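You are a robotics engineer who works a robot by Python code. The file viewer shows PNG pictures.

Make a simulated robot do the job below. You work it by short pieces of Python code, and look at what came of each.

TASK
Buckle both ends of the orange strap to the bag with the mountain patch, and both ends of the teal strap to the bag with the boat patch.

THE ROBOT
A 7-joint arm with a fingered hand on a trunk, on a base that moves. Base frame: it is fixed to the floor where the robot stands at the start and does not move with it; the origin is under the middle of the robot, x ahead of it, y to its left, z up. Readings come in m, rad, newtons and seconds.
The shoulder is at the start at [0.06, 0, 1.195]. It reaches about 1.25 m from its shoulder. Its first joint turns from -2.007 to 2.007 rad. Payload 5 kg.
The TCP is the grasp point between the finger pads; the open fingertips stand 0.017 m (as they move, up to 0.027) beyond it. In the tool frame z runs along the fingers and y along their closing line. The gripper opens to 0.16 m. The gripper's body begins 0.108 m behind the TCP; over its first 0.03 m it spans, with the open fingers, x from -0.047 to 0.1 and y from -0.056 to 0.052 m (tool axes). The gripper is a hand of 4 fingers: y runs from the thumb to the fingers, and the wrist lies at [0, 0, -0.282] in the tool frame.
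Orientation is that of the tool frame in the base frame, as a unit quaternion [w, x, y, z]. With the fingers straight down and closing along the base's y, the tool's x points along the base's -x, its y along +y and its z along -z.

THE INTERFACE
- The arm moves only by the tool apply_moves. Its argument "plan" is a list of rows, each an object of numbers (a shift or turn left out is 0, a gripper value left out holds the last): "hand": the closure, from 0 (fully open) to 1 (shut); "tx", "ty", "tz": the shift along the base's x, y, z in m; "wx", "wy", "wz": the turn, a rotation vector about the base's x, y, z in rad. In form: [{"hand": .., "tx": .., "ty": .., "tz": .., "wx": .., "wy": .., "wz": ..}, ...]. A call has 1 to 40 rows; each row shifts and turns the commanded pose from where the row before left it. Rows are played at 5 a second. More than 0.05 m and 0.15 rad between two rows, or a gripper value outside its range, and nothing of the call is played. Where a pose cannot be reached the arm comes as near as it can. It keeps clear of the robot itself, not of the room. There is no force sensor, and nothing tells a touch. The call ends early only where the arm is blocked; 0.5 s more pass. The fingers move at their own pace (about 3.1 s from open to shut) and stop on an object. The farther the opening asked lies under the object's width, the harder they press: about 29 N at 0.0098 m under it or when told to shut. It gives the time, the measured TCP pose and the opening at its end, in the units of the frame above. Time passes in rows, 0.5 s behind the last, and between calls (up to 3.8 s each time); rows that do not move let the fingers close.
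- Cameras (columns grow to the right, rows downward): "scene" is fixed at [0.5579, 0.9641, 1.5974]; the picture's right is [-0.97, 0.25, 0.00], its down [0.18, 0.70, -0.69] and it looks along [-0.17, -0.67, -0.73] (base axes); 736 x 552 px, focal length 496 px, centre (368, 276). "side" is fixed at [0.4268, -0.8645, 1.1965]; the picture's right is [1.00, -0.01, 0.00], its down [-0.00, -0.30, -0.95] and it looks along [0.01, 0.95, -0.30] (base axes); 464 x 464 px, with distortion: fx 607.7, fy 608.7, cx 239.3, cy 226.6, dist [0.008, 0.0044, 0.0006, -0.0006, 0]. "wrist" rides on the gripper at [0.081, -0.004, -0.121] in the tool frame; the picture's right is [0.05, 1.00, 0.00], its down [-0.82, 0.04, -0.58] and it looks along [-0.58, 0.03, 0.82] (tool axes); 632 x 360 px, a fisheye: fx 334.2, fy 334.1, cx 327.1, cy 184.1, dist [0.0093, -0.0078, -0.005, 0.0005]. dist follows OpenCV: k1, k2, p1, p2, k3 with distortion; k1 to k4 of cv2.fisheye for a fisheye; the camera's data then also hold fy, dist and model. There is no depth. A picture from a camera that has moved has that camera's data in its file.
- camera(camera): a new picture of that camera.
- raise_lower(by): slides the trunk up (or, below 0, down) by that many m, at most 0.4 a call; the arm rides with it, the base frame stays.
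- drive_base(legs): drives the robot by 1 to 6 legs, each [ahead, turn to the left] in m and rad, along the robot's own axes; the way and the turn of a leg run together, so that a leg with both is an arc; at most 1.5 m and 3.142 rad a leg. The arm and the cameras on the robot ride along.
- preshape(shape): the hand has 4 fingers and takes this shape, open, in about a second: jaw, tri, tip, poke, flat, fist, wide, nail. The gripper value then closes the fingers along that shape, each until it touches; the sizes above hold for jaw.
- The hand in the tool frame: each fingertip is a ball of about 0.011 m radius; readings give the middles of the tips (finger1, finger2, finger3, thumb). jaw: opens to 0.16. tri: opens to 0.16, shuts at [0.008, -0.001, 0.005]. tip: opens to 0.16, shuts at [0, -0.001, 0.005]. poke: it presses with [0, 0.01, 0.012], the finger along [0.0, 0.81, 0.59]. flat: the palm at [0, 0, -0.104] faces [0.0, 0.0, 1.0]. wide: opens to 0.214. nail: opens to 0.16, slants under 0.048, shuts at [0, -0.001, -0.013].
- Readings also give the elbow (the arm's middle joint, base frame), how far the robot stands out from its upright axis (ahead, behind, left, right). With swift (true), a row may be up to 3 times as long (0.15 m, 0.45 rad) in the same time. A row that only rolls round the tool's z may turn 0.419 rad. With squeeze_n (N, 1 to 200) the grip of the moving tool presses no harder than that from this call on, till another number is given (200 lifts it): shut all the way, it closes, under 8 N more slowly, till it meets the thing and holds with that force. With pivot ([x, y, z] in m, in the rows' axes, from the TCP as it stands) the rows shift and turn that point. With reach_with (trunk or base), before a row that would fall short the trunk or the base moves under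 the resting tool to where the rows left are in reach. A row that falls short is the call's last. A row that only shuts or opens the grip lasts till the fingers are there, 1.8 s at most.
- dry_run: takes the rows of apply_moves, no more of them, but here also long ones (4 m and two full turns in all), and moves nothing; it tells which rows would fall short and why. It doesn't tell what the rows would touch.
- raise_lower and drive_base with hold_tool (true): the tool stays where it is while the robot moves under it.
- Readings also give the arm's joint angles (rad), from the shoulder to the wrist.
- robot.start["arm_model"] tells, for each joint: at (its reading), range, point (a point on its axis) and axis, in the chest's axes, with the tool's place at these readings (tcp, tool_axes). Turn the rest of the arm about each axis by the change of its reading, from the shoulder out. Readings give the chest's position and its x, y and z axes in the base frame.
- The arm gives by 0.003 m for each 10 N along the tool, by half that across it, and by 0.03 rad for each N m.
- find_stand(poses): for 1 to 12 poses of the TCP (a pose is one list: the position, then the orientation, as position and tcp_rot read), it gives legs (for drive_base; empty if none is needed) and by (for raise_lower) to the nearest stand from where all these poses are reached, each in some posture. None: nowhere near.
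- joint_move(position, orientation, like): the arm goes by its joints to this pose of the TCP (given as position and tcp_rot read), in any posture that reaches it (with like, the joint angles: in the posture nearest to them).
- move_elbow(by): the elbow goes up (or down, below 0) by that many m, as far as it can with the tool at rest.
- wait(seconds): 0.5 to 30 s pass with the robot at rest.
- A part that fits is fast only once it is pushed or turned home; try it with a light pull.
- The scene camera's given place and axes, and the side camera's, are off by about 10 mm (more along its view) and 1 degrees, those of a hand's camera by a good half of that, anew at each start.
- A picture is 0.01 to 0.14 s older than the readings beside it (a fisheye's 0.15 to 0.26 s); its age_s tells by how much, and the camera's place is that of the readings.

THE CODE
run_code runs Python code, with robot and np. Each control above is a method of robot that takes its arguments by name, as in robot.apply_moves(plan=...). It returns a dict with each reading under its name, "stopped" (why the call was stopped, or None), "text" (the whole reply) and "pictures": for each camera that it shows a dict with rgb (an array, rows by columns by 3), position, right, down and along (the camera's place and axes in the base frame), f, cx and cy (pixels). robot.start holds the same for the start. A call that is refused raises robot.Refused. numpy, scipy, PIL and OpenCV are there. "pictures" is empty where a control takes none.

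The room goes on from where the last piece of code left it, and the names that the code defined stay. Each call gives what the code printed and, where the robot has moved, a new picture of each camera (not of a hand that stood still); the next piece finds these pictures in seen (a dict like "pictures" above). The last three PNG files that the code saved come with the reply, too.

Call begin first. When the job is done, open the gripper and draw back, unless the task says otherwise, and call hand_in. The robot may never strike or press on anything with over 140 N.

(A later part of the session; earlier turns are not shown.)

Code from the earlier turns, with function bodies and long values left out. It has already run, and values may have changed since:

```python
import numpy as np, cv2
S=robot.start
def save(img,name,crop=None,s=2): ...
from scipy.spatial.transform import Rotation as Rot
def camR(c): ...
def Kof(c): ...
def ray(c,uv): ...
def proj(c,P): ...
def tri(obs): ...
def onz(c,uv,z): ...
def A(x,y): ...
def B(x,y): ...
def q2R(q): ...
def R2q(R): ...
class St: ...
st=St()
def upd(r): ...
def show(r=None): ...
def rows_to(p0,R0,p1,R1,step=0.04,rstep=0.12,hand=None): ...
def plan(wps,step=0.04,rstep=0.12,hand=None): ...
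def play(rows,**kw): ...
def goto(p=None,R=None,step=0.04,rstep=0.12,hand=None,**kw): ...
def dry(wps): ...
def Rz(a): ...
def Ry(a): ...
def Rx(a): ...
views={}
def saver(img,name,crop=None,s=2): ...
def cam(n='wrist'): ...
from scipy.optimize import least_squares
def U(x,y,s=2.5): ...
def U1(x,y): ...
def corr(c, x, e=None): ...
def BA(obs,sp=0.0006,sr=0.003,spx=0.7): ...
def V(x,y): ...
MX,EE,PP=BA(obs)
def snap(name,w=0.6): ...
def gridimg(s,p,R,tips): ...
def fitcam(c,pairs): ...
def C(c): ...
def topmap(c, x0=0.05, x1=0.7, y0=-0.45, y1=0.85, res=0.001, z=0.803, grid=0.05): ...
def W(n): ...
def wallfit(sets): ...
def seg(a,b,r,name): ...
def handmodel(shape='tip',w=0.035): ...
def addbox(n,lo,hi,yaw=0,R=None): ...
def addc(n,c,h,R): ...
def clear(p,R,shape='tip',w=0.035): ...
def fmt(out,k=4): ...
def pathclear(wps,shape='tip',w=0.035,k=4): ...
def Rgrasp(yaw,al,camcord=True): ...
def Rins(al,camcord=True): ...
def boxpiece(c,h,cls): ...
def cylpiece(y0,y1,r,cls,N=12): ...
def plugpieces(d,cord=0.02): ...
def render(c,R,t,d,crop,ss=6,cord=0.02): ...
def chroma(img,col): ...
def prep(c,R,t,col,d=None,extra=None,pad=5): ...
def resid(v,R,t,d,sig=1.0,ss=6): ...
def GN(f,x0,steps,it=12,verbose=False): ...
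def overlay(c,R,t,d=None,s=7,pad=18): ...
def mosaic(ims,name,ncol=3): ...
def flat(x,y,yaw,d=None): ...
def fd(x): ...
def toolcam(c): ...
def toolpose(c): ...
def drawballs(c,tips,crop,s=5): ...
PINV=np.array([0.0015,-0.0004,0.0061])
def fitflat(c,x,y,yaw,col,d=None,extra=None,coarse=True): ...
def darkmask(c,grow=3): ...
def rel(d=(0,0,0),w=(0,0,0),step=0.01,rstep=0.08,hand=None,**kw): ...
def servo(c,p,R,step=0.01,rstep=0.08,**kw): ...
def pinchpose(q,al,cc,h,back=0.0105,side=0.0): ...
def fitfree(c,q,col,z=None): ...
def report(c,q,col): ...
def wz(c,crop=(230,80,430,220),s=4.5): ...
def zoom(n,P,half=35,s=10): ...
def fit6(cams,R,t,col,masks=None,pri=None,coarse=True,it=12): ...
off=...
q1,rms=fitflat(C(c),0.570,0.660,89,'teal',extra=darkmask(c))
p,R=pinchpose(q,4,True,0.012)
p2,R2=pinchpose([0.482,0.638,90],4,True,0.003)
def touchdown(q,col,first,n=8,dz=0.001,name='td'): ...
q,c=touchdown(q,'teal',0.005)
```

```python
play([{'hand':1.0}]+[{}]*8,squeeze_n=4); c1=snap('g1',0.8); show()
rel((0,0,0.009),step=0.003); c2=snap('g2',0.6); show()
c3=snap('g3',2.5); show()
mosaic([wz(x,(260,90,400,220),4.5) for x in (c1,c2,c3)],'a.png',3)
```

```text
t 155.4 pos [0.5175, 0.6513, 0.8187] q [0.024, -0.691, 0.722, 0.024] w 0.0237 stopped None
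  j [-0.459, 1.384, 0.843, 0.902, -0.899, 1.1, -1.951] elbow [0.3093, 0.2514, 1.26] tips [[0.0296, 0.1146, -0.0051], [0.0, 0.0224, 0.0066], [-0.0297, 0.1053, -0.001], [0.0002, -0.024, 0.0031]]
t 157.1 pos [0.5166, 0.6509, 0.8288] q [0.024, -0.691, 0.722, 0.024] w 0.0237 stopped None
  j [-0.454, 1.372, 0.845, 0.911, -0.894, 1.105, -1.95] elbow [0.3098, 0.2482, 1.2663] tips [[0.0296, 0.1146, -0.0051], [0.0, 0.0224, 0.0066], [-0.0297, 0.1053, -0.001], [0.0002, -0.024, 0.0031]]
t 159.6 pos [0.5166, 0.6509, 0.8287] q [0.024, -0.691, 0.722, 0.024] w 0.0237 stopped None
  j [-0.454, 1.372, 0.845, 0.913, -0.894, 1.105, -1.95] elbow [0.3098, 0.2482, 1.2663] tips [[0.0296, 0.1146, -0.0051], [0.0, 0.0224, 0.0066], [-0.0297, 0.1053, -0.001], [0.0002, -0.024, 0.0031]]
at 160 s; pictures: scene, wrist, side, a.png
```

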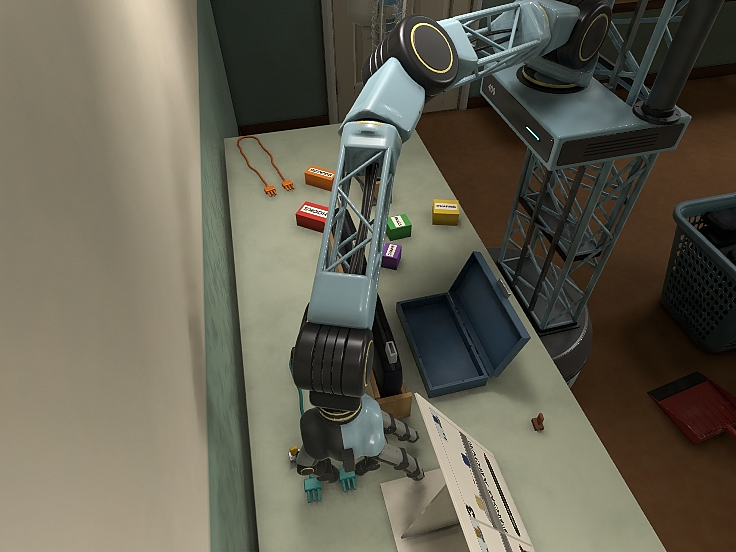

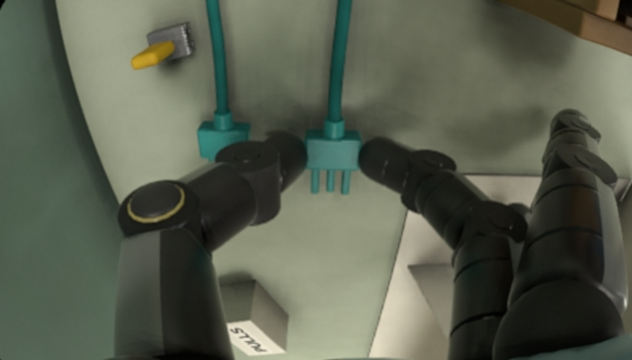

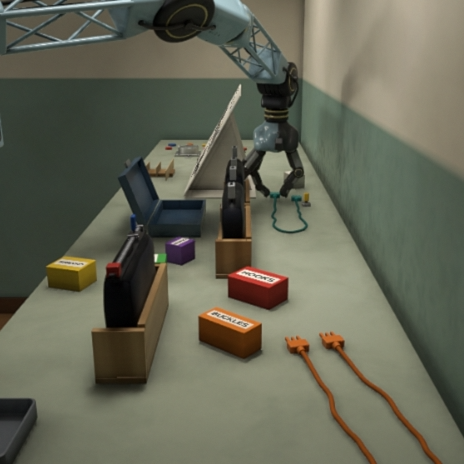

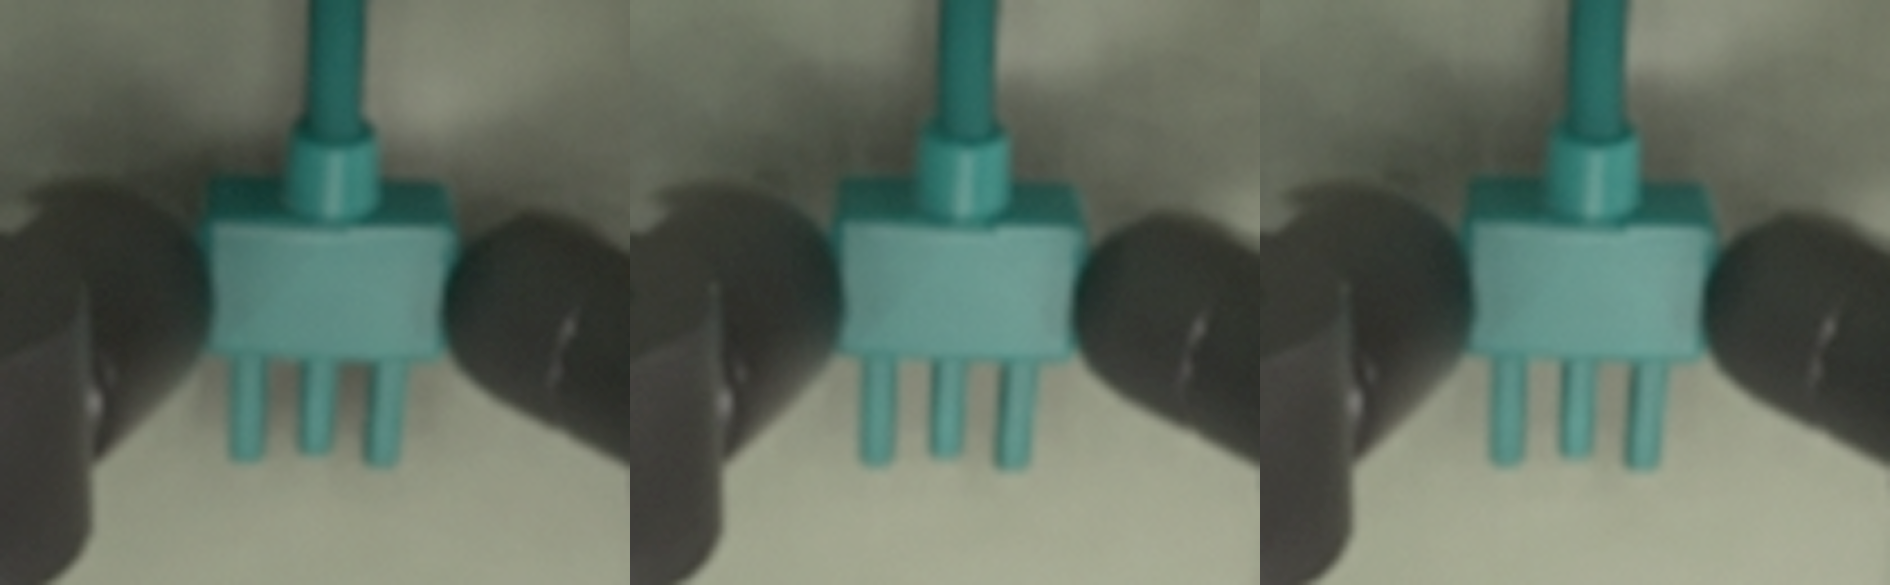

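```python
AM=S['arm_model']; RNG=np.array(AM['range'])
def FK(j,chest=None):
    T=np.eye(3); t=np.zeros(3); pts=[]; axs=[]
    for i in range(7):
        p=np.array(AM['point'][i]); a=np.array(AM['axis'][i]); a=a/np.linalg.norm(a); pts.append(T@p+t); axs.append(T@a)
        Rr=Rot.from_rotvec(a*(j[i]-AM['at'][i])).as_matrix(); t=t+T@(p-Rr@p); T=T@Rr
    cp=np.array(st.r['chest position']) if chest is None else np.array(chest); cR=np.array(st.r['chest axes']).T
    return cp+cR@(T@np.array(AM['tcp'])+t),cR@T@np.array(AM['tool_axes']).T,cp+np.array(pts)@cR.T
print(FK(st.r['joint angles'])[0],st.p)
def IK(p,R,j0,j3=None,chest=None,free=False):
    def f(j):
        p_,R_,_=FK(j,chest); return np.r_[(p_-p)*10,Rot.from_matrix(R_@R.T).as_rotvec()*3,(j-j0)*0.003,[] if j3 is None else [(j[2]-j3)]]
    s=least_squares(f,np.array(j0,float)); return s.x,np.linalg.norm(s.fun[:6])
for k in '2':
  for al in (40,):
    for cc in (True,False):
        R=Rins(al,cc); p=PP['S'+k]+[0,0,0.03]
        for j3 in (-1.2,-0.6,0,0.6,1.2):
            j,e=IK(p,R,np.array([j3*0.7-0.4,0.4,j3,2.2,0,-0.4,-3.0 if cc else 0]),j3); print(k,al,cc,j.round(2),round(e,3),FK(j)[2][3].round(2))
Rg=Rgrasp(89,4)
wps=[([0.56,0.63,0.90],Rg),([0.56,0.55,1.0],Rg),([0.50,0.30,1.0],Rg),([0.411,0.285,0.98],Rg),([0.411,0.285,0.968],Rgrasp(89,40)),([0.43,0.285,1.02],Rgrasp(89,40)),([0.43,0.29,1.02],Rins(40))]
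pathclear(wps,w=0.026); dry(wps);
```

```text
[0.5171 0.6517 0.8269] [0.5166 0.6509 0.8287]
2 40 True [-1.74  1.04 -1.2   2.4  -0.47 -0.4  -3.11] 0.0 [-0.15  0.44  1.43]
2 40 True [-1.28  0.6  -0.6   2.4   0.7  -0.49 -4.57] 0.0 [-0.01  0.29  1.59]
2 40 True [-0.74  0.51 -0.    2.4   0.92 -0.72 -4.94] 0.0 [0.09 0.19 1.61]
2 40 True [-0.21  0.6   0.6   2.4   0.99 -0.98 -5.18] 0.0 [0.18 0.09 1.59]
2 40 True [ 0.25  1.04  1.2   2.4   0.94 -1.47 -5.54] 0.0 [ 0.32 -0.07  1.43]
2 40 False [-1.74  1.04 -1.2   2.4  -0.47 -0.4   0.03] 0.0 [-0.15  0.44  1.43]
2 40 False [-1.28  0.6  -0.6   2.4   0.7  -0.49 -1.42] 0.0 [-0.01  0.29  1.59]
2 40 False [-0.74  0.51 -0.    2.4   0.92 -0.72 -1.8 ] 0.0 [0.09 0.19 1.61]
2 40 False [-0.21  0.6   0.6   2.4   0.99 -0.98 -2.04] 0.0 [0.18 0.09 1.59]
2 40 False [ 0.25  1.04  1.2   2.4   0.94 -1.47 -2.39] 0.0 [ 0.32 -0.07  1.43]
 leg 0 bagM 0.023(sparetip), standM 0.023(sparetip), table 0.027(finger), boardbase 0.027(fingertip)
 leg 1 bagM 0.005(sparetip), S4 0.007(sparetip), standM 0.034(sparetip), wall 0.039(thumb)
 leg 2 wall 0.039(thumb), S3 0.042(sparetip), S4 0.045(sparetip), S2 0.046(sparetip)
 leg 3 S2 0.009(fingertip), bagB 0.033(fingertip), S3 0.067(sparetip), bagM 0.075(fingertip)
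 leg 4 S2 0.007(fingertip), bagB 0.023(fingertip), S1 0.031(cam), bagM 0.068(fingertip)
 leg 5 S2 0.007(fingertip), bagB 0.023(fingertip), S1 0.031(cam), bagM 0.068(fingertip)
 leg 6 S1 0.033(sparetip), S2 0.037(fingertip), bagB 0.053(sparetip), S3 0.074(thumb)
every row is in reach
fingertips at the last pose, as now bent (base frame): [[0.446, 0.176, 1.046], [0.436, 0.269, 1.016], [0.41, 0.186, 0.997], [0.435, 0.315, 1.017]]
at 160 s; pictures: scene, wrist, side
```

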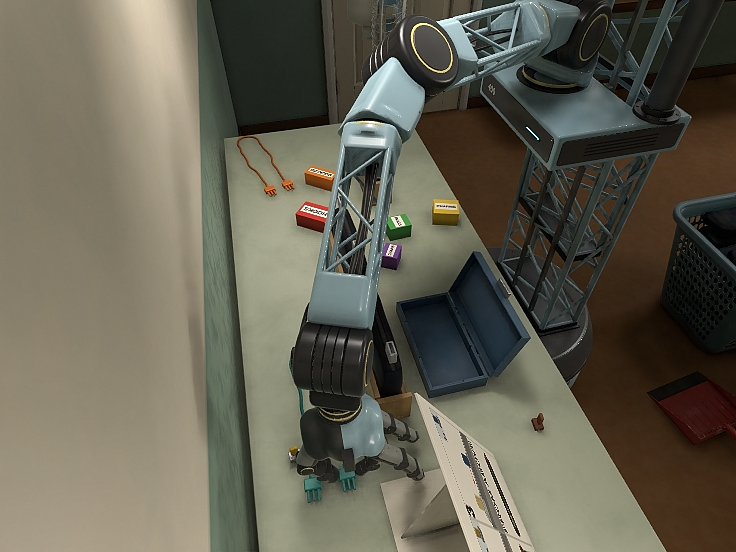

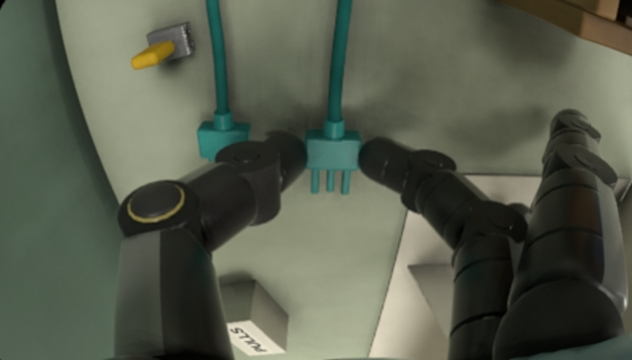

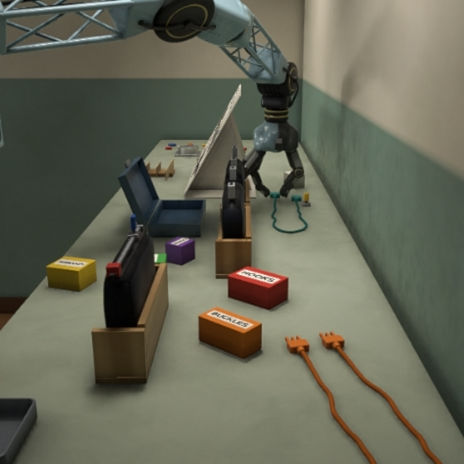

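```python
Rg=Rgrasp(89,4)
wps=[([0.525,0.648,0.85],Rg),([0.55,0.632,0.90],Rg),([0.55,0.61,0.99],Rg),([0.53,0.45,0.995],Rg)]
pathclear(wps,w=0.026)
play(plan(wps,step=0.015)); c=snap('c1'); show()
mosaic([wz(x,(260,90,400,220),4.5) for x in (views['g3'],c)],'a.png',3)
```

```text
leg 0 table 0.027(finger), standM 0.027(spare), boardbase 0.027(fingertip), board 0.034(wrist)
 leg 1 bagM 0.023(spare), standM 0.024(sparetip), slider 0.039(thumbtip), S4 0.042(sparetip)
 leg 2 bagM 0.019(sparetip), S4 0.028(sparetip), standM 0.035(sparetip), board 0.038(sparetip)
 leg 3 S4 0.033(sparetip), board 0.038(sparetip), S3 0.039(sparetip), wall 0.049(thumb)
t 165.4 pos [0.5326, 0.4514, 0.9932] q [0.027, -0.701, 0.712, 0.027] w 0.0 stopped None
  j [-0.038, 1.009, 0.949, 1.428, -0.822, 1.079, -2.014] elbow [0.3169, 0.0571, 1.4388] tips [[0.0303, 0.1048, -0.0011], [-0.0004, 0.0074, 0.0069], [-0.0297, 0.1053, -0.001], [-0.0007, -0.0122, 0.0036]]
at 165 s; pictures: scene, wrist, side, a.png
```

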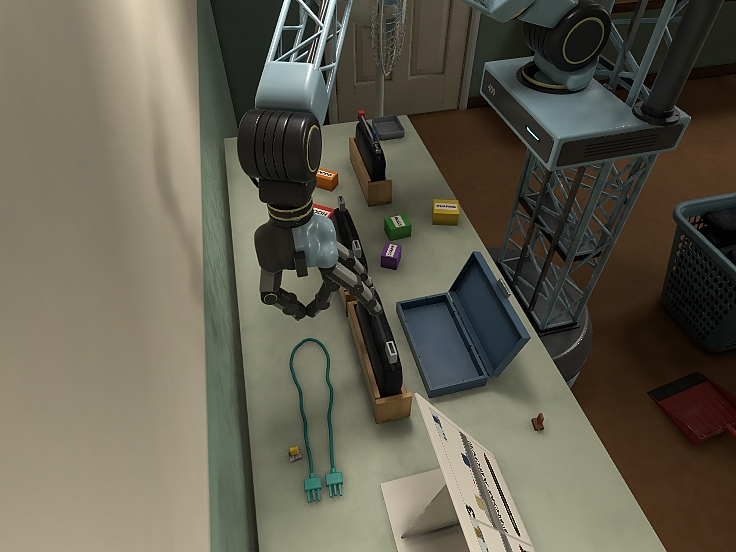

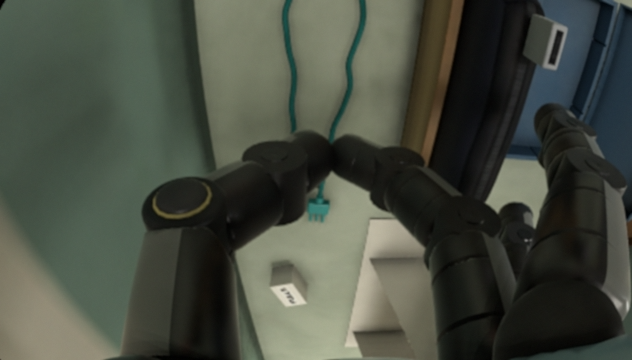

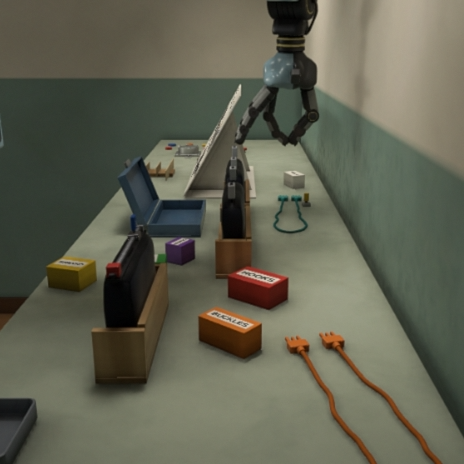

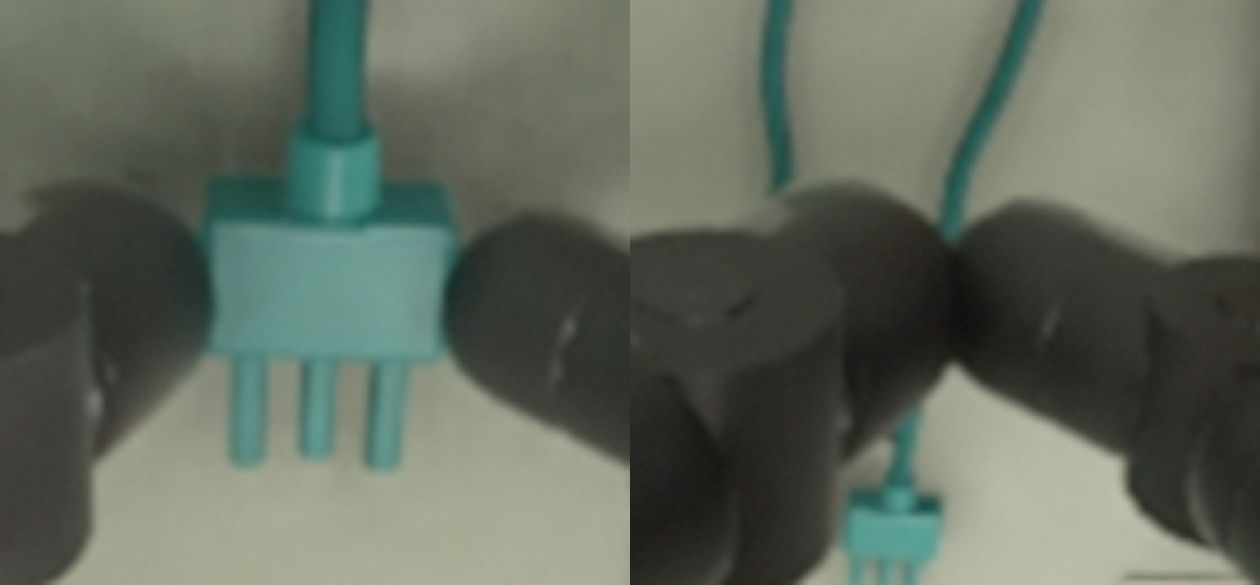

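```python
play([{'hand':0.6}],squeeze_n=200)
play(plan([([0.555,0.61,0.99],Rg),([0.555,0.635,0.90],Rg),([0.555,0.64,0.865],Rg)],step=0.02)); c=snap('c2'); show()
q,rms=fitflat(C(c),0.540,0.657,88,'teal',extra=darkmask(c)); print(q,rms)
q1,rms=fitflat(C(c),0.575,0.659,86,'teal',extra=darkmask(c)); print(q1,rms)
save(c,'a.png',(150,0,450,200),5)
```

```text
t 170.7 pos [0.5544, 0.6386, 0.8651] q [0.023, -0.701, 0.713, 0.023] w 0.0637 stopped None
  j [-0.447, 1.354, 0.852, 0.82, -0.857, 1.18, -2.065] elbow [0.3107, 0.2462, 1.2716] tips [[0.0299, 0.1246, -0.0148], [-0.0004, 0.0419, 0.0053], [-0.0303, 0.1241, -0.0151], [0.0005, -0.0449, 0.0037]]
[ 0.5399  0.6592 84.2264] 0.0467231986829951
[ 0.5746  0.6582 84.5011] 0.04634915347825111
at 171 s; pictures: scene, wrist, side, a.png
```

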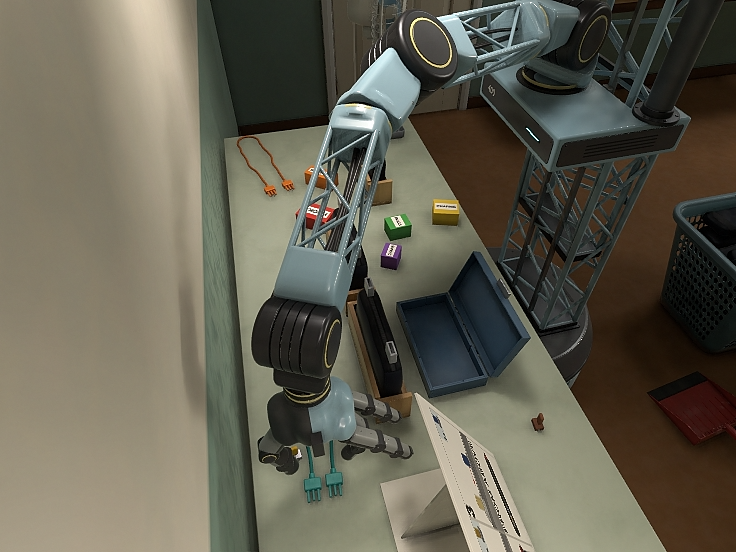

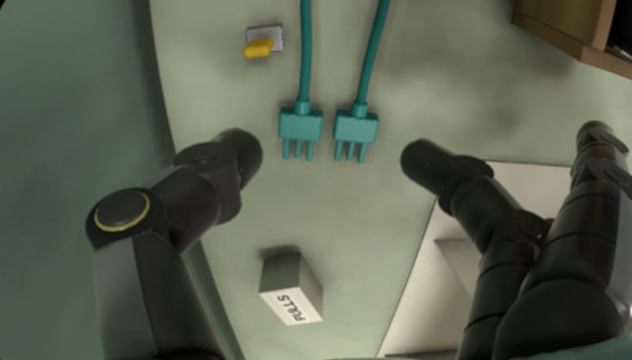

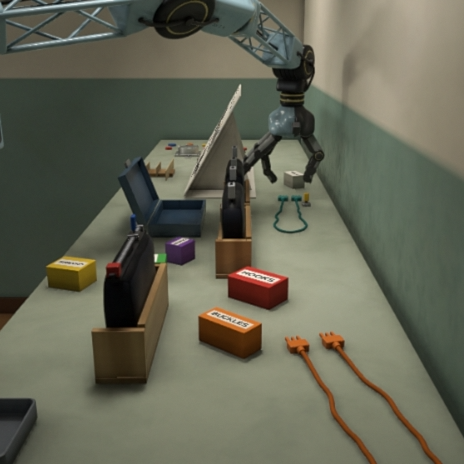

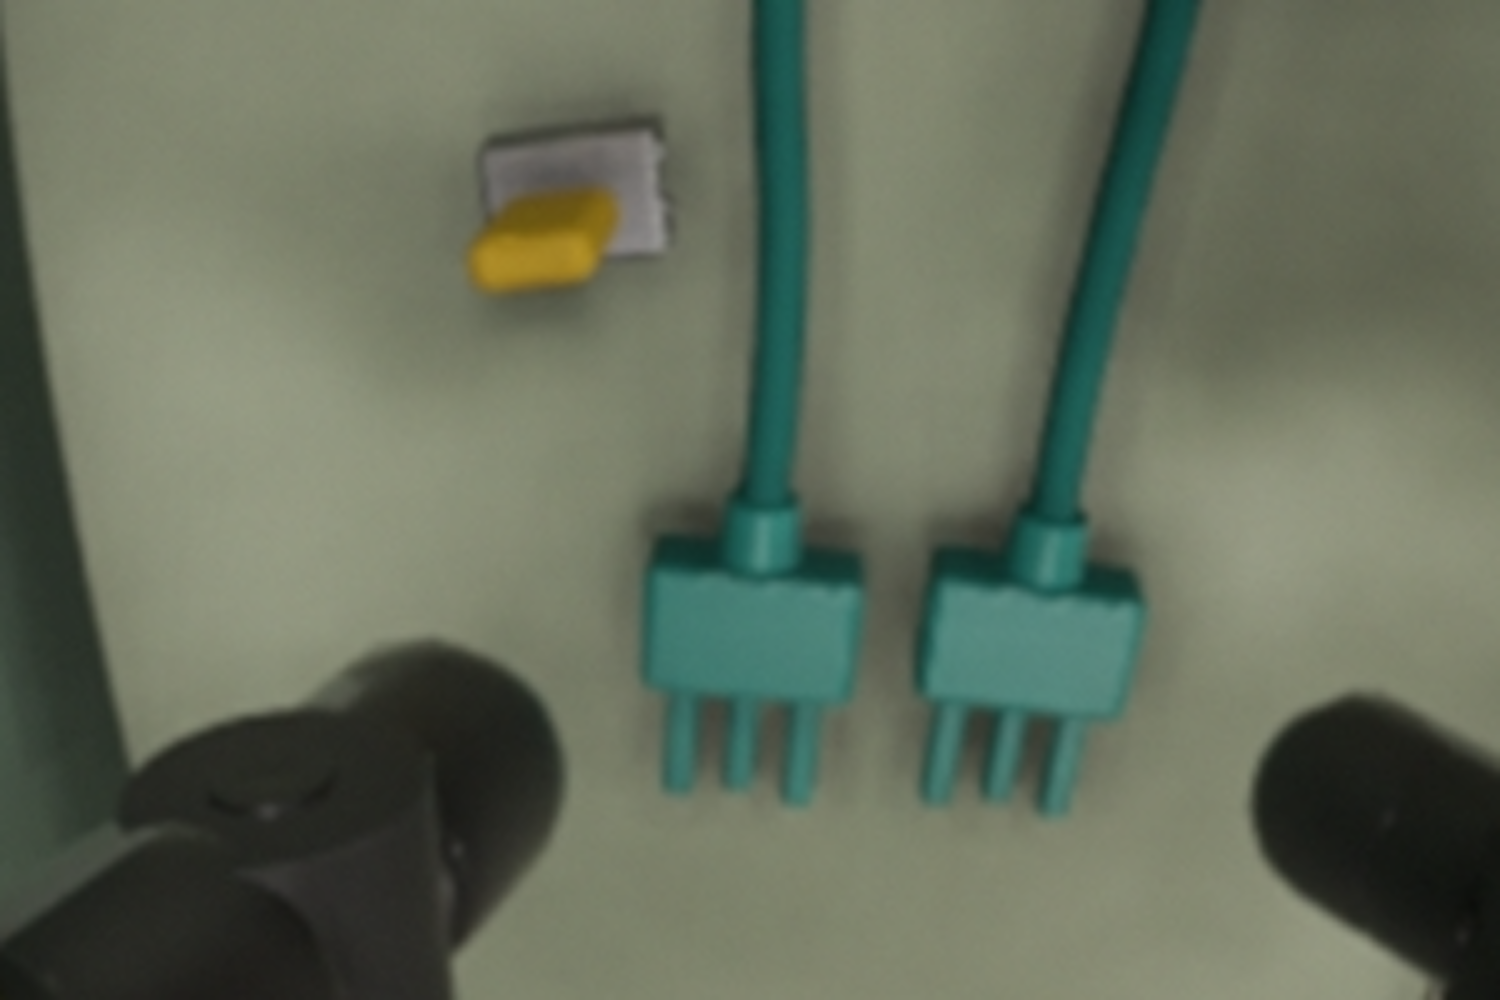

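```python
play([{'hand':0.795}]+[{}]*2)
# thumb ball (0.0285 from the pinch middle) 9 mm to the wall side of the plug's middle
p,R=pinchpose([q[0],q[1],88],6,True,0.018,back=0.010,side=0.0195); print(fmt(clear(p,R)))
print(fmt(clear(p+[-0.052,-0.006,-0.007],R)))
servo(c,p,R,step=0.008); c=snap('d1'); q=report(c,q,'teal'); show()
```

```text
standM 0.029(spare), boardbase 0.031(fingertip), table 0.034(finger), slider 0.035(thumb)
board 0.012(wrist), bagM 0.018(cam), standM 0.021(spare), boardbase 0.026(fingertip)
q [ 0.5399  0.6584 83.5318] rms 0.091 pinch: back 0.0121 right -0.0198 z 0.8305 | free: back 0.0115 right -0.0198 above axis 0.0248 uv [293.6  142.68] tcpz 0.837
t 174.5 pos [0.5195, 0.6519, 0.837] q [0.037, -0.693, 0.719, 0.034] w 0.0326 stopped None
  j [-0.426, 1.361, 0.867, 0.949, -0.908, 1.072, -1.95] elbow [0.3153, 0.2385, 1.276] tips [[0.0299, 0.1246, -0.0148], [-0.0002, 0.0257, 0.0057], [-0.0296, 0.1251, -0.0155], [-0.0004, -0.0291, 0.0037]]
at 175 s; pictures: scene, wrist, side
```

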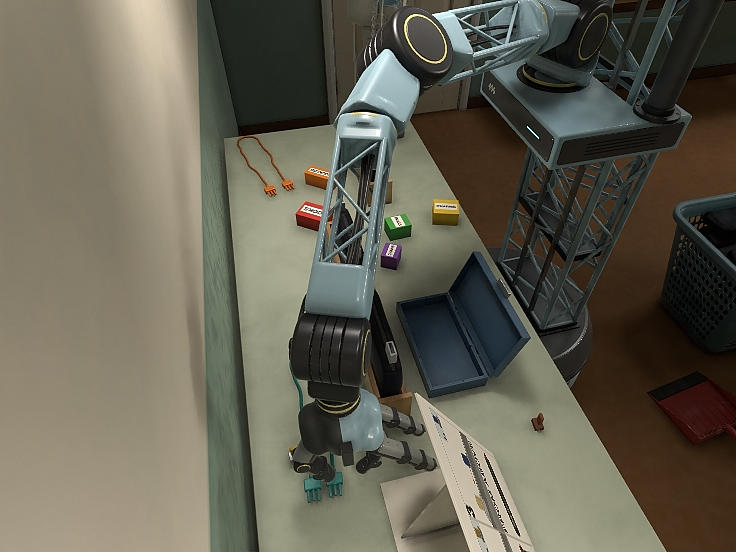

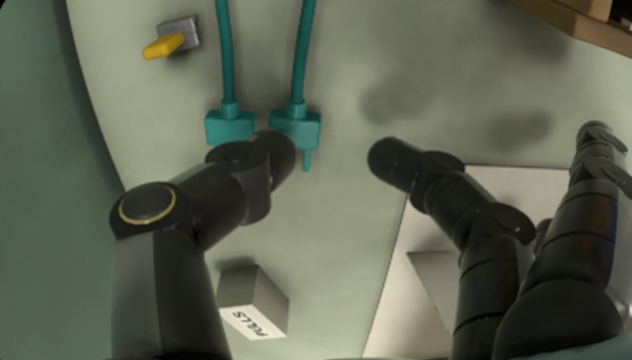

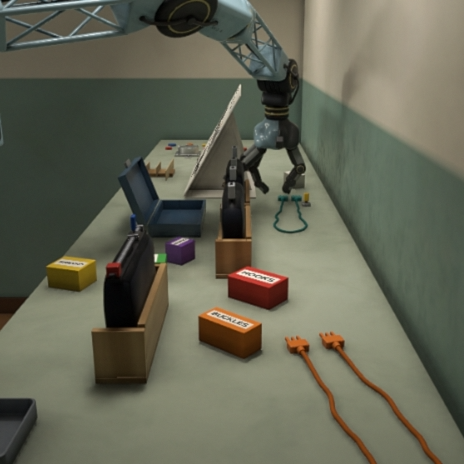

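```python
rel((0,0.001,-0.0088),step=0.003); c1=snap('d2',0.5); show()
rel((-0.012,0,0),step=0.004); c2=snap('d3',0.5); show()
mosaic([wz(x,(170,60,400,220),4) for x in (c1,c2)],'a.png',2)
```

```text
t 175.8 pos [0.519, 0.6531, 0.8303] q [0.04, -0.693, 0.719, 0.032] w 0.0325 stopped None
  j [-0.433, 1.368, 0.86, 0.941, -0.911, 1.065, -1.948] elbow [0.3168, 0.2371, 1.2719] tips [[0.0299, 0.1246, -0.0148], [-0.0002, 0.0257, 0.0057], [-0.0296, 0.1251, -0.0155], [0.0004, -0.0279, 0.0039]]
t 177.8 pos [0.5096, 0.6541, 0.8313] q [0.04, -0.693, 0.719, 0.031] w 0.031 stopped None
  j [-0.431, 1.353, 0.855, 0.983, -0.915, 1.045, -1.922] elbow [0.3177, 0.237, 1.2787] tips [[0.0299, 0.1246, -0.0148], [-0.0002, 0.0257, 0.0057], [-0.0296, 0.1251, -0.0155], [-0.0003, -0.0266, 0.0034]]
at 178 s; pictures: scene, wrist, side, a.png
```

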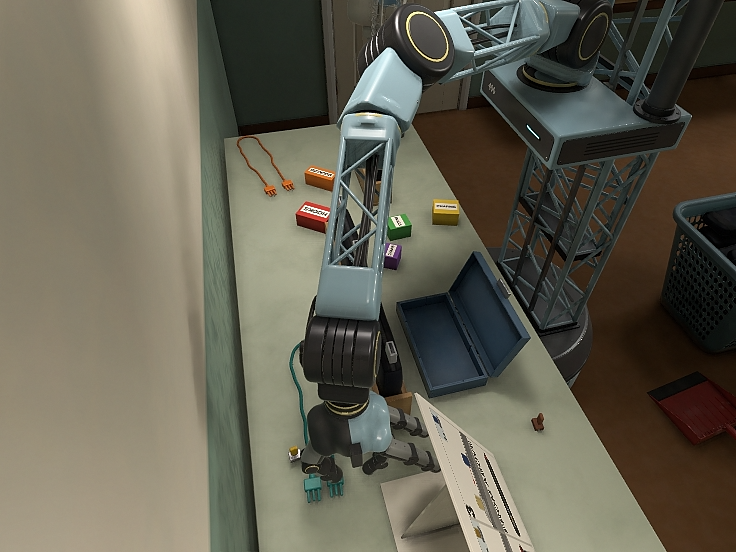

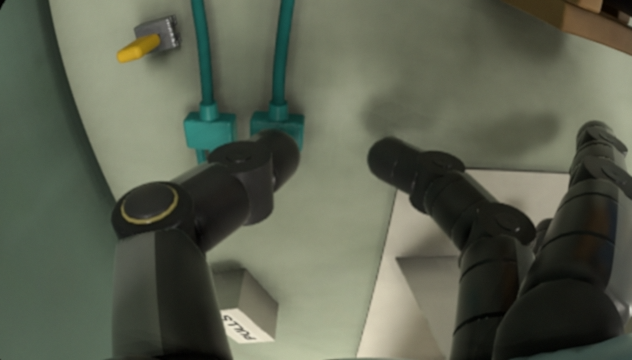

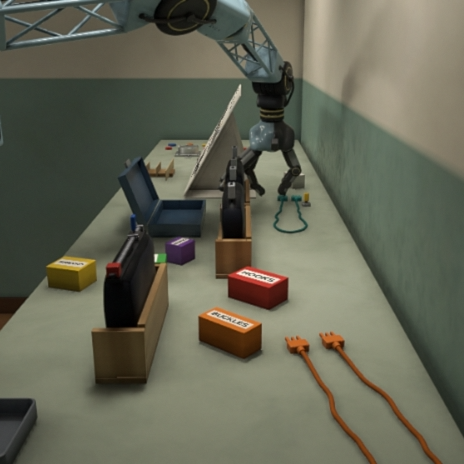

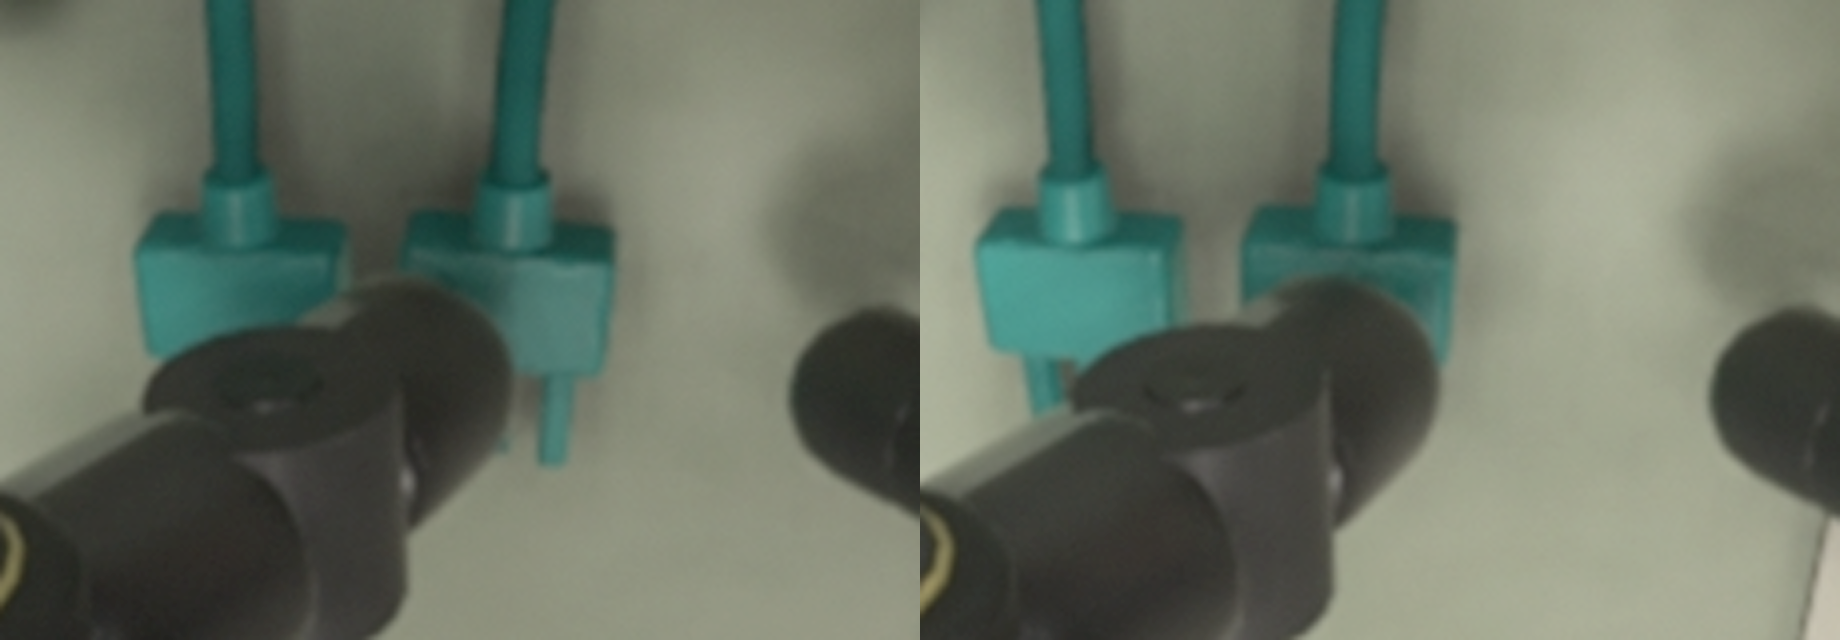

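```python
rel((0,0,0.010),step=0.004); c=snap('d4',0.5)
q,rms=fitflat(C(c),*q,'teal',extra=darkmask(c),coarse=False); q1,rms1=fitflat(C(c),*q1,'teal',extra=darkmask(c),coarse=False); print(q,q1,rms,rms1)
mid=(q+q1)/2
p,R=pinchpose([mid[0],mid[1],86],4,True,0.018,back=0.031,side=0.0285); print(fmt(clear(p,R))); print(fmt(clear(p+[0,0,-0.016],R))); print(fmt(clear(p+[-0.025,0.005,-0.016],R)))
servo(c,p,R,step=0.008); c=snap('d5'); q=report(c,q,'teal'); show()
```

```text
[ 0.5384  0.6595 84.4134] [ 0.5744  0.6585 84.6912] 0.06864080710920396 0.06351946047273431
standM 0.014(spare), slider 0.018(thumb), bagM 0.024(spare), table 0.034(finger)
slider 0.010(thumb), standM 0.011(spare), table 0.018(finger), boardbase 0.022(sparetip)
standM 0.016(spare), table 0.018(finger), boardbase 0.021(sparetip), bagM 0.025(spare)
q [ 0.5389  0.6598 83.9141] rms 0.058 pinch: back 0.0304 right -0.0087 z 0.8295 | free: back 0.0296 right -0.0088 above axis 0.0238 uv [312.5  174.08] tcpz 0.8358
t 181.3 pos [0.5273, 0.6326, 0.8358] q [0.03, -0.682, 0.73, 0.025] w 0.0322 stopped None
  j [-0.412, 1.346, 0.843, 0.97, -0.899, 1.077, -1.925] elbow [0.3222, 0.229, 1.2811] tips [[0.0299, 0.1246, -0.0148], [-0.0002, 0.0257, 0.0057], [-0.0296, 0.1251, -0.0155], [0.0007, -0.0285, 0.0043]]
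at 181 s; pictures: scene, wrist, side
```

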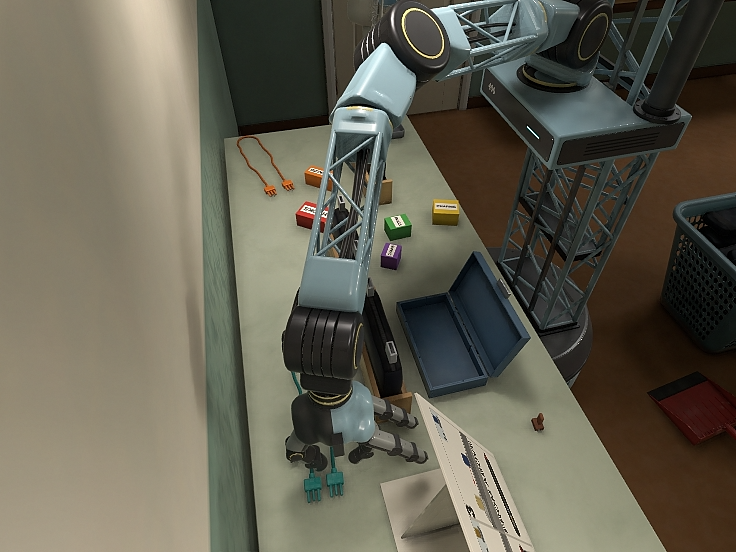

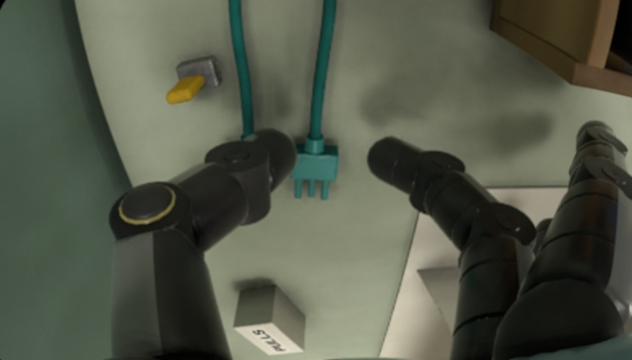

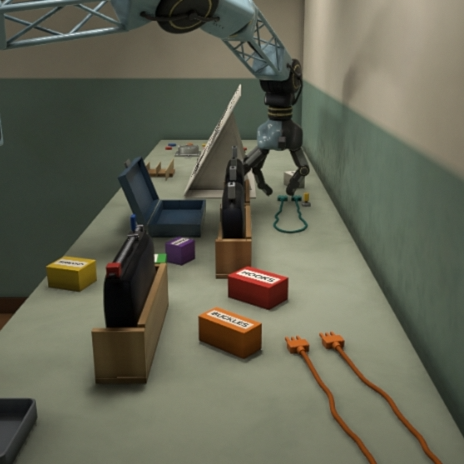

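```python
rel((-0.003,0,-0.0152),step=0.004); c1=snap('d2',0.5); show()
rel((-0.020,0.002,0),step=0.004); c2=snap('d3',0.5); show()
mosaic([wz(x,(170,60,400,240),4) for x in (c1,c2)],'a.png',2)
```

```text
t 182.9 pos [0.5227, 0.6341, 0.8217] q [0.031, -0.683, 0.73, 0.024] w 0.0322 stopped None
  j [-0.417, 1.36, 0.833, 0.97, -0.902, 1.059, -1.92] elbow [0.3205, 0.2324, 1.2735] tips [[0.0299, 0.1246, -0.0148], [-0.0002, 0.0257, 0.0057], [-0.0296, 0.1251, -0.0155], [0.0007, -0.0285, 0.0043]]
t 185.3 pos [0.5033, 0.6339, 0.8192] q [0.031, -0.683, 0.73, 0.024] w 0.0326 stopped None
  j [-0.408, 1.328, 0.836, 1.047, -0.915, 1.035, -1.868] elbow [0.3206, 0.2266, 1.2844] tips [[0.0299, 0.1246, -0.0148], [-0.0002, 0.0257, 0.0057], [-0.0296, 0.1251, -0.0155], [0.0007, -0.0285, 0.0043]]
at 185 s; pictures: scene, wrist, side, a.png
```

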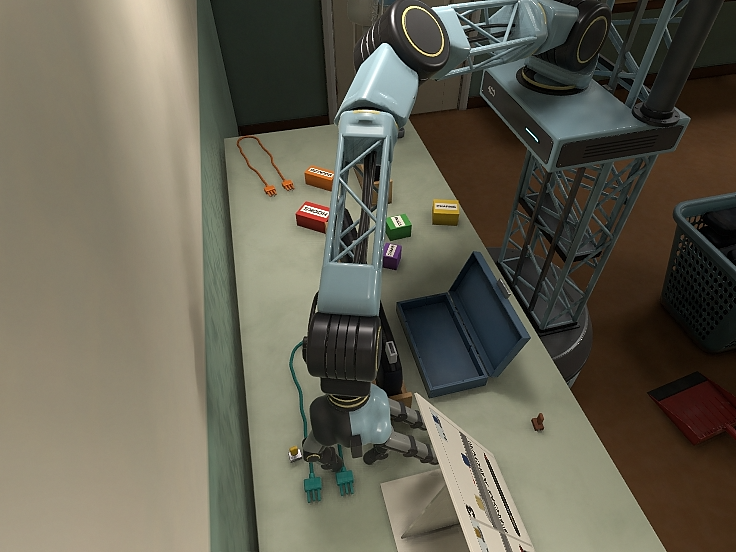

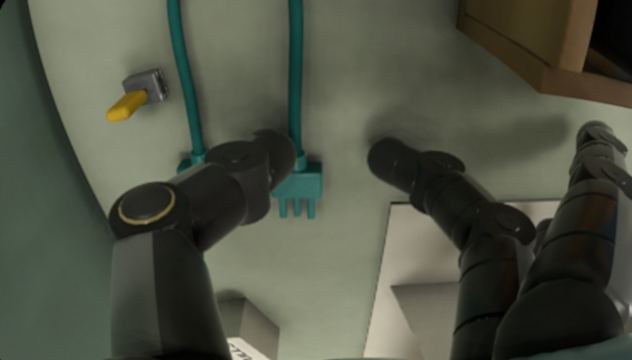

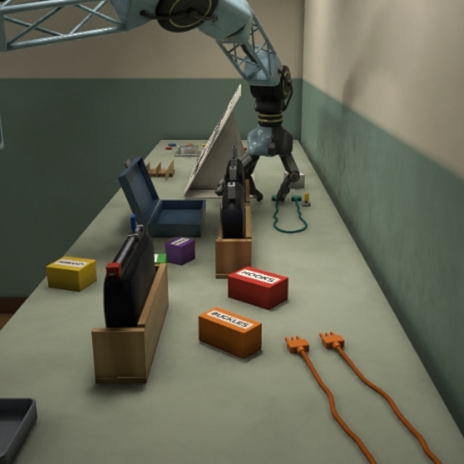

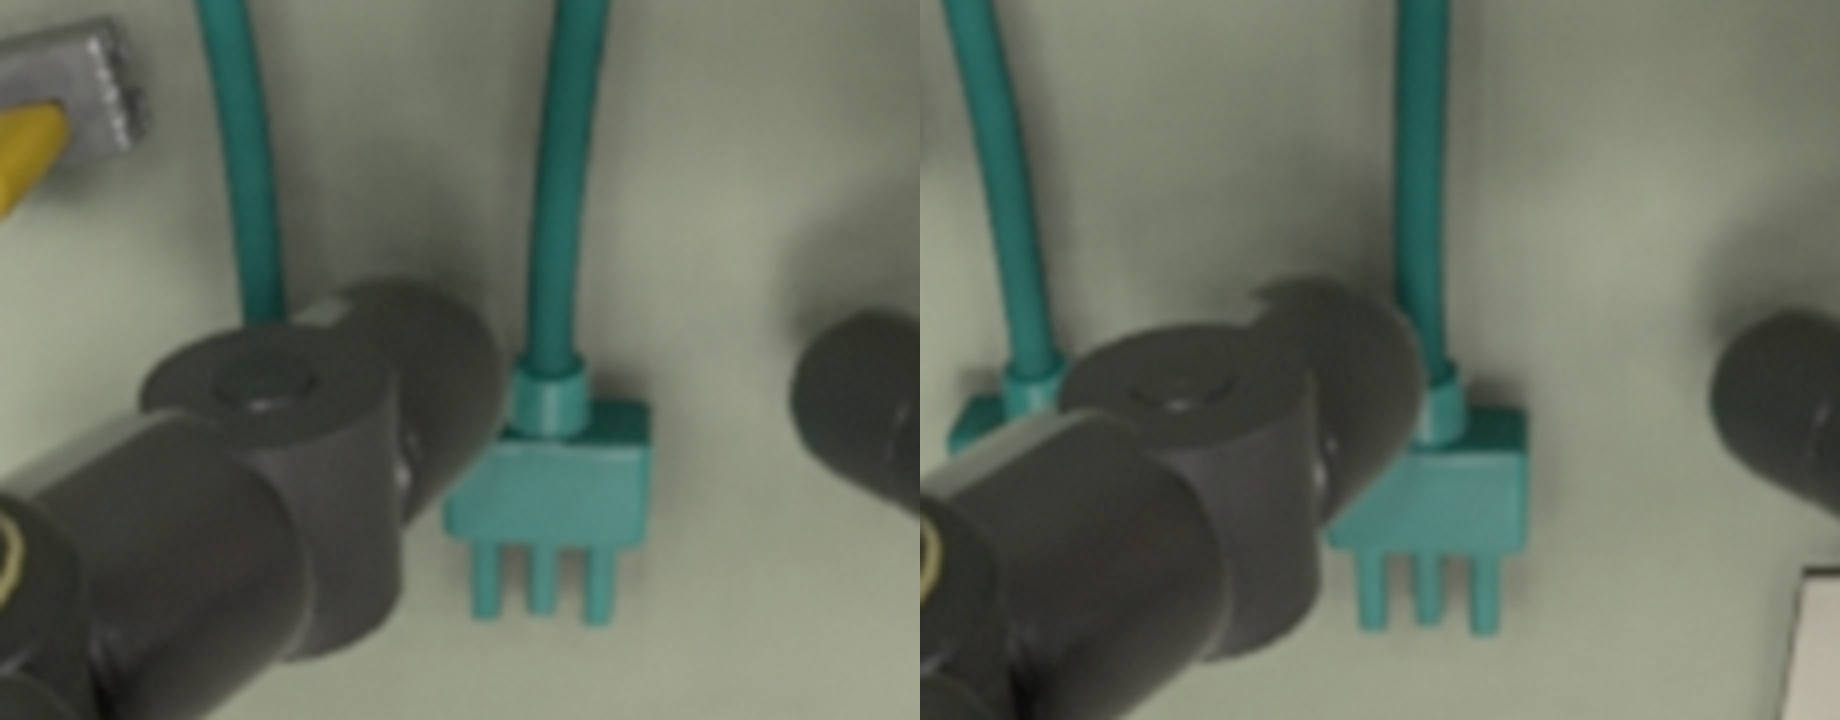

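```python
p0,R_=toolpose(c2); 
for d in ([-0.02,0.002,0],[-0.036,0.003,0]): print(fmt(clear(p0+d,R_),5))
rel((-0.036,0.003,0.0005),step=0.004); c2=snap('d3',0.5); show()
rel((0.004,0,0.004),step=0.004); rel((0.02,0.01,0.04),step=0.01); c=snap('d6')
q,rms=fitflat(C(c),0.488,0.661,84,'teal',extra=darkmask(c)); print(q,rms)
```

```text
standM 0.015(spare), bagM 0.017(palm), board 0.017(wrist), table 0.018(finger), boardbase 0.022(sparetip)
board 0.009(wrist), bagM 0.011(cam), standM 0.016(spare), table 0.018(finger), boardbase 0.021(sparetip)
t 188.0 pos [0.4681, 0.6384, 0.8215] q [0.03, -0.682, 0.73, 0.024] w 0.0321 stopped None
  j [-0.412, 1.288, 0.82, 1.152, -0.92, 0.99, -1.792] elbow [0.315, 0.2277, 1.305] tips [[0.0299, 0.1246, -0.0148], [-0.0002, 0.0257, 0.0057], [-0.0296, 0.1251, -0.0155], [0.0007, -0.0285, 0.0043]]
[  0.4802   0.6644 100.8432] 0.056575726649492335
at 191 s; pictures: scene, wrist, side
```

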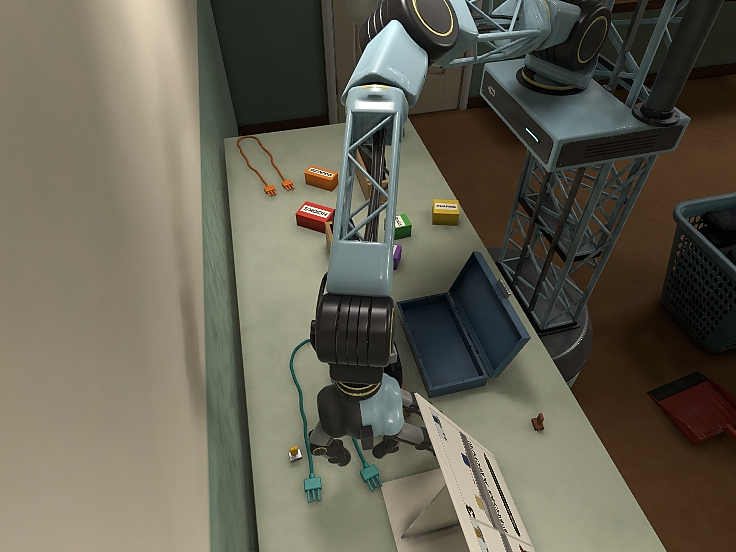

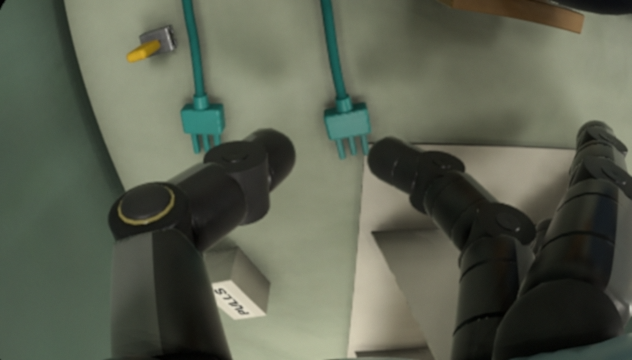

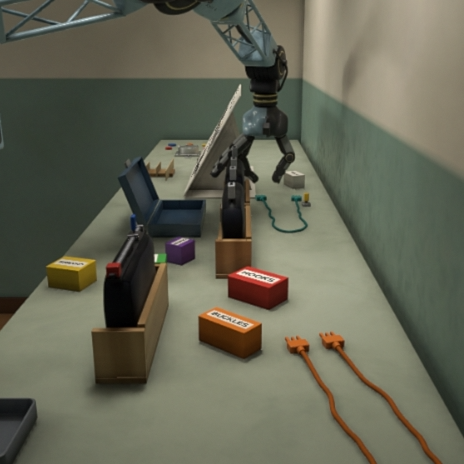

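```python
def handmodel(shape='tip',w=0.035):
    h=w/2+0.011; d=(w-0.04)/2; S_=[]; nail=shape=='nail' and w<0.05
    th=[(0,-h-0.002,-0.0135),(0,-0.058-d*0.9,-0.017),(0,-0.074-d*0.4,-0.054),(0,-0.035,-0.105)] if nail else [(0,-h-0.001,0.004),(0,-0.043-d*0.9,-0.017),(0,-0.065-d*0.4,-0.052),(0,-0.035,-0.105)]
    S_+=seg(th[0],th[1],0.0125,'thumbtip')+seg(th[1],th[2],0.0135,'thumb')+seg(th[2],th[3],0.0145,'thumb')
    for x in (0.03,0,-0.03):
        act=(x==0) or shape=='jaw' or (shape=='tri' and x>0)
        if act: f=[(x,h,-0.011),(x,0.055+d*0.9,-0.018),(x,0.068+d*0.4,-0.052),(x,0.032,-0.105)] if nail else [(x,h,0.006),(x,0.047+d*0.9,-0.010),(x,0.060+d*0.4,-0.045),(x,0.032,-0.105)]
        else: f=[(x,0.124,-0.014),(x,0.107,-0.03),(x,0.077,-0.06),(x,0.032,-0.105)]
        n='finger' if act else 'spare'
        S_+=seg(f[0],f[1],0.011,n+'tip')+seg(f[1],f[2],0.012,n)+seg(f[2],f[3],0.013,n)
        if not act and w<0.03: S_+=seg((x,0.102,0.001),(x,0.068,-0.054),0.011,'sparein')
    for x in (-0.022,0.022):
        for y in (-0.031,0.027): S_+=seg((x,y,-0.125),(x,y,-0.145),0.028,'palm')
    S_+=seg((0,0,-0.15),(0,0,-0.24),0.036,'wrist')+[(np.array([0,0,-0.282]),0.058,'wrist')]
    S_+=seg((0.04,-0.004,-0.13),(0.085,-0.004,-0.13),0.008,'cam')+[(np.array([0.088,-0.004,-0.128]),0.02,'cam')]
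    S_+=[(np.array([-0.052,0,-0.13]),0.015,'palm')]
    return np.array([s[0] for s in S_]),np.array([s[1] for s in S_]),np.array([s[2] for s in S_])
addbox('boardbase',(0.28,0.678,0.8),(0.471,1.05,0.803))
PINT=PINV.copy(); PINN=np.array([0.0015,-0.0004,-0.0118])
rel((0.03,-0.005,0.01)); print(fmt(clear(st.p,st.R,w=0.16)))
upd(robot.preshape(shape='nail')); play([{'hand':0.78}]+[{}]*3); PINV=PINN
c=snap('n1')
p,R=pinchpose(q,3,True,0.014,back=0.0095); pathclear([(p+[0.015,0,0.025],R),(p,R),(p-[0,0,0.014],R)],'nail')
```

```text
standM 0.031(sparetip), bagM 0.033(spare), slider 0.034(thumbtip), wall 0.044(thumb)
 leg 0 standM 0.014(sparetip), board 0.022(wrist), bagM 0.026(spare), table 0.040(sparetip)
 leg 1 board 0.003(wrist), standM 0.014(sparetip), table 0.015(sparetip), boardbase 0.020(sparetip)
 leg 2 table 0.001(sparetip), board 0.003(wrist), boardbase 0.009(sparetip), standM 0.015(spare)
at 197 s; pictures: scene, wrist, side
```

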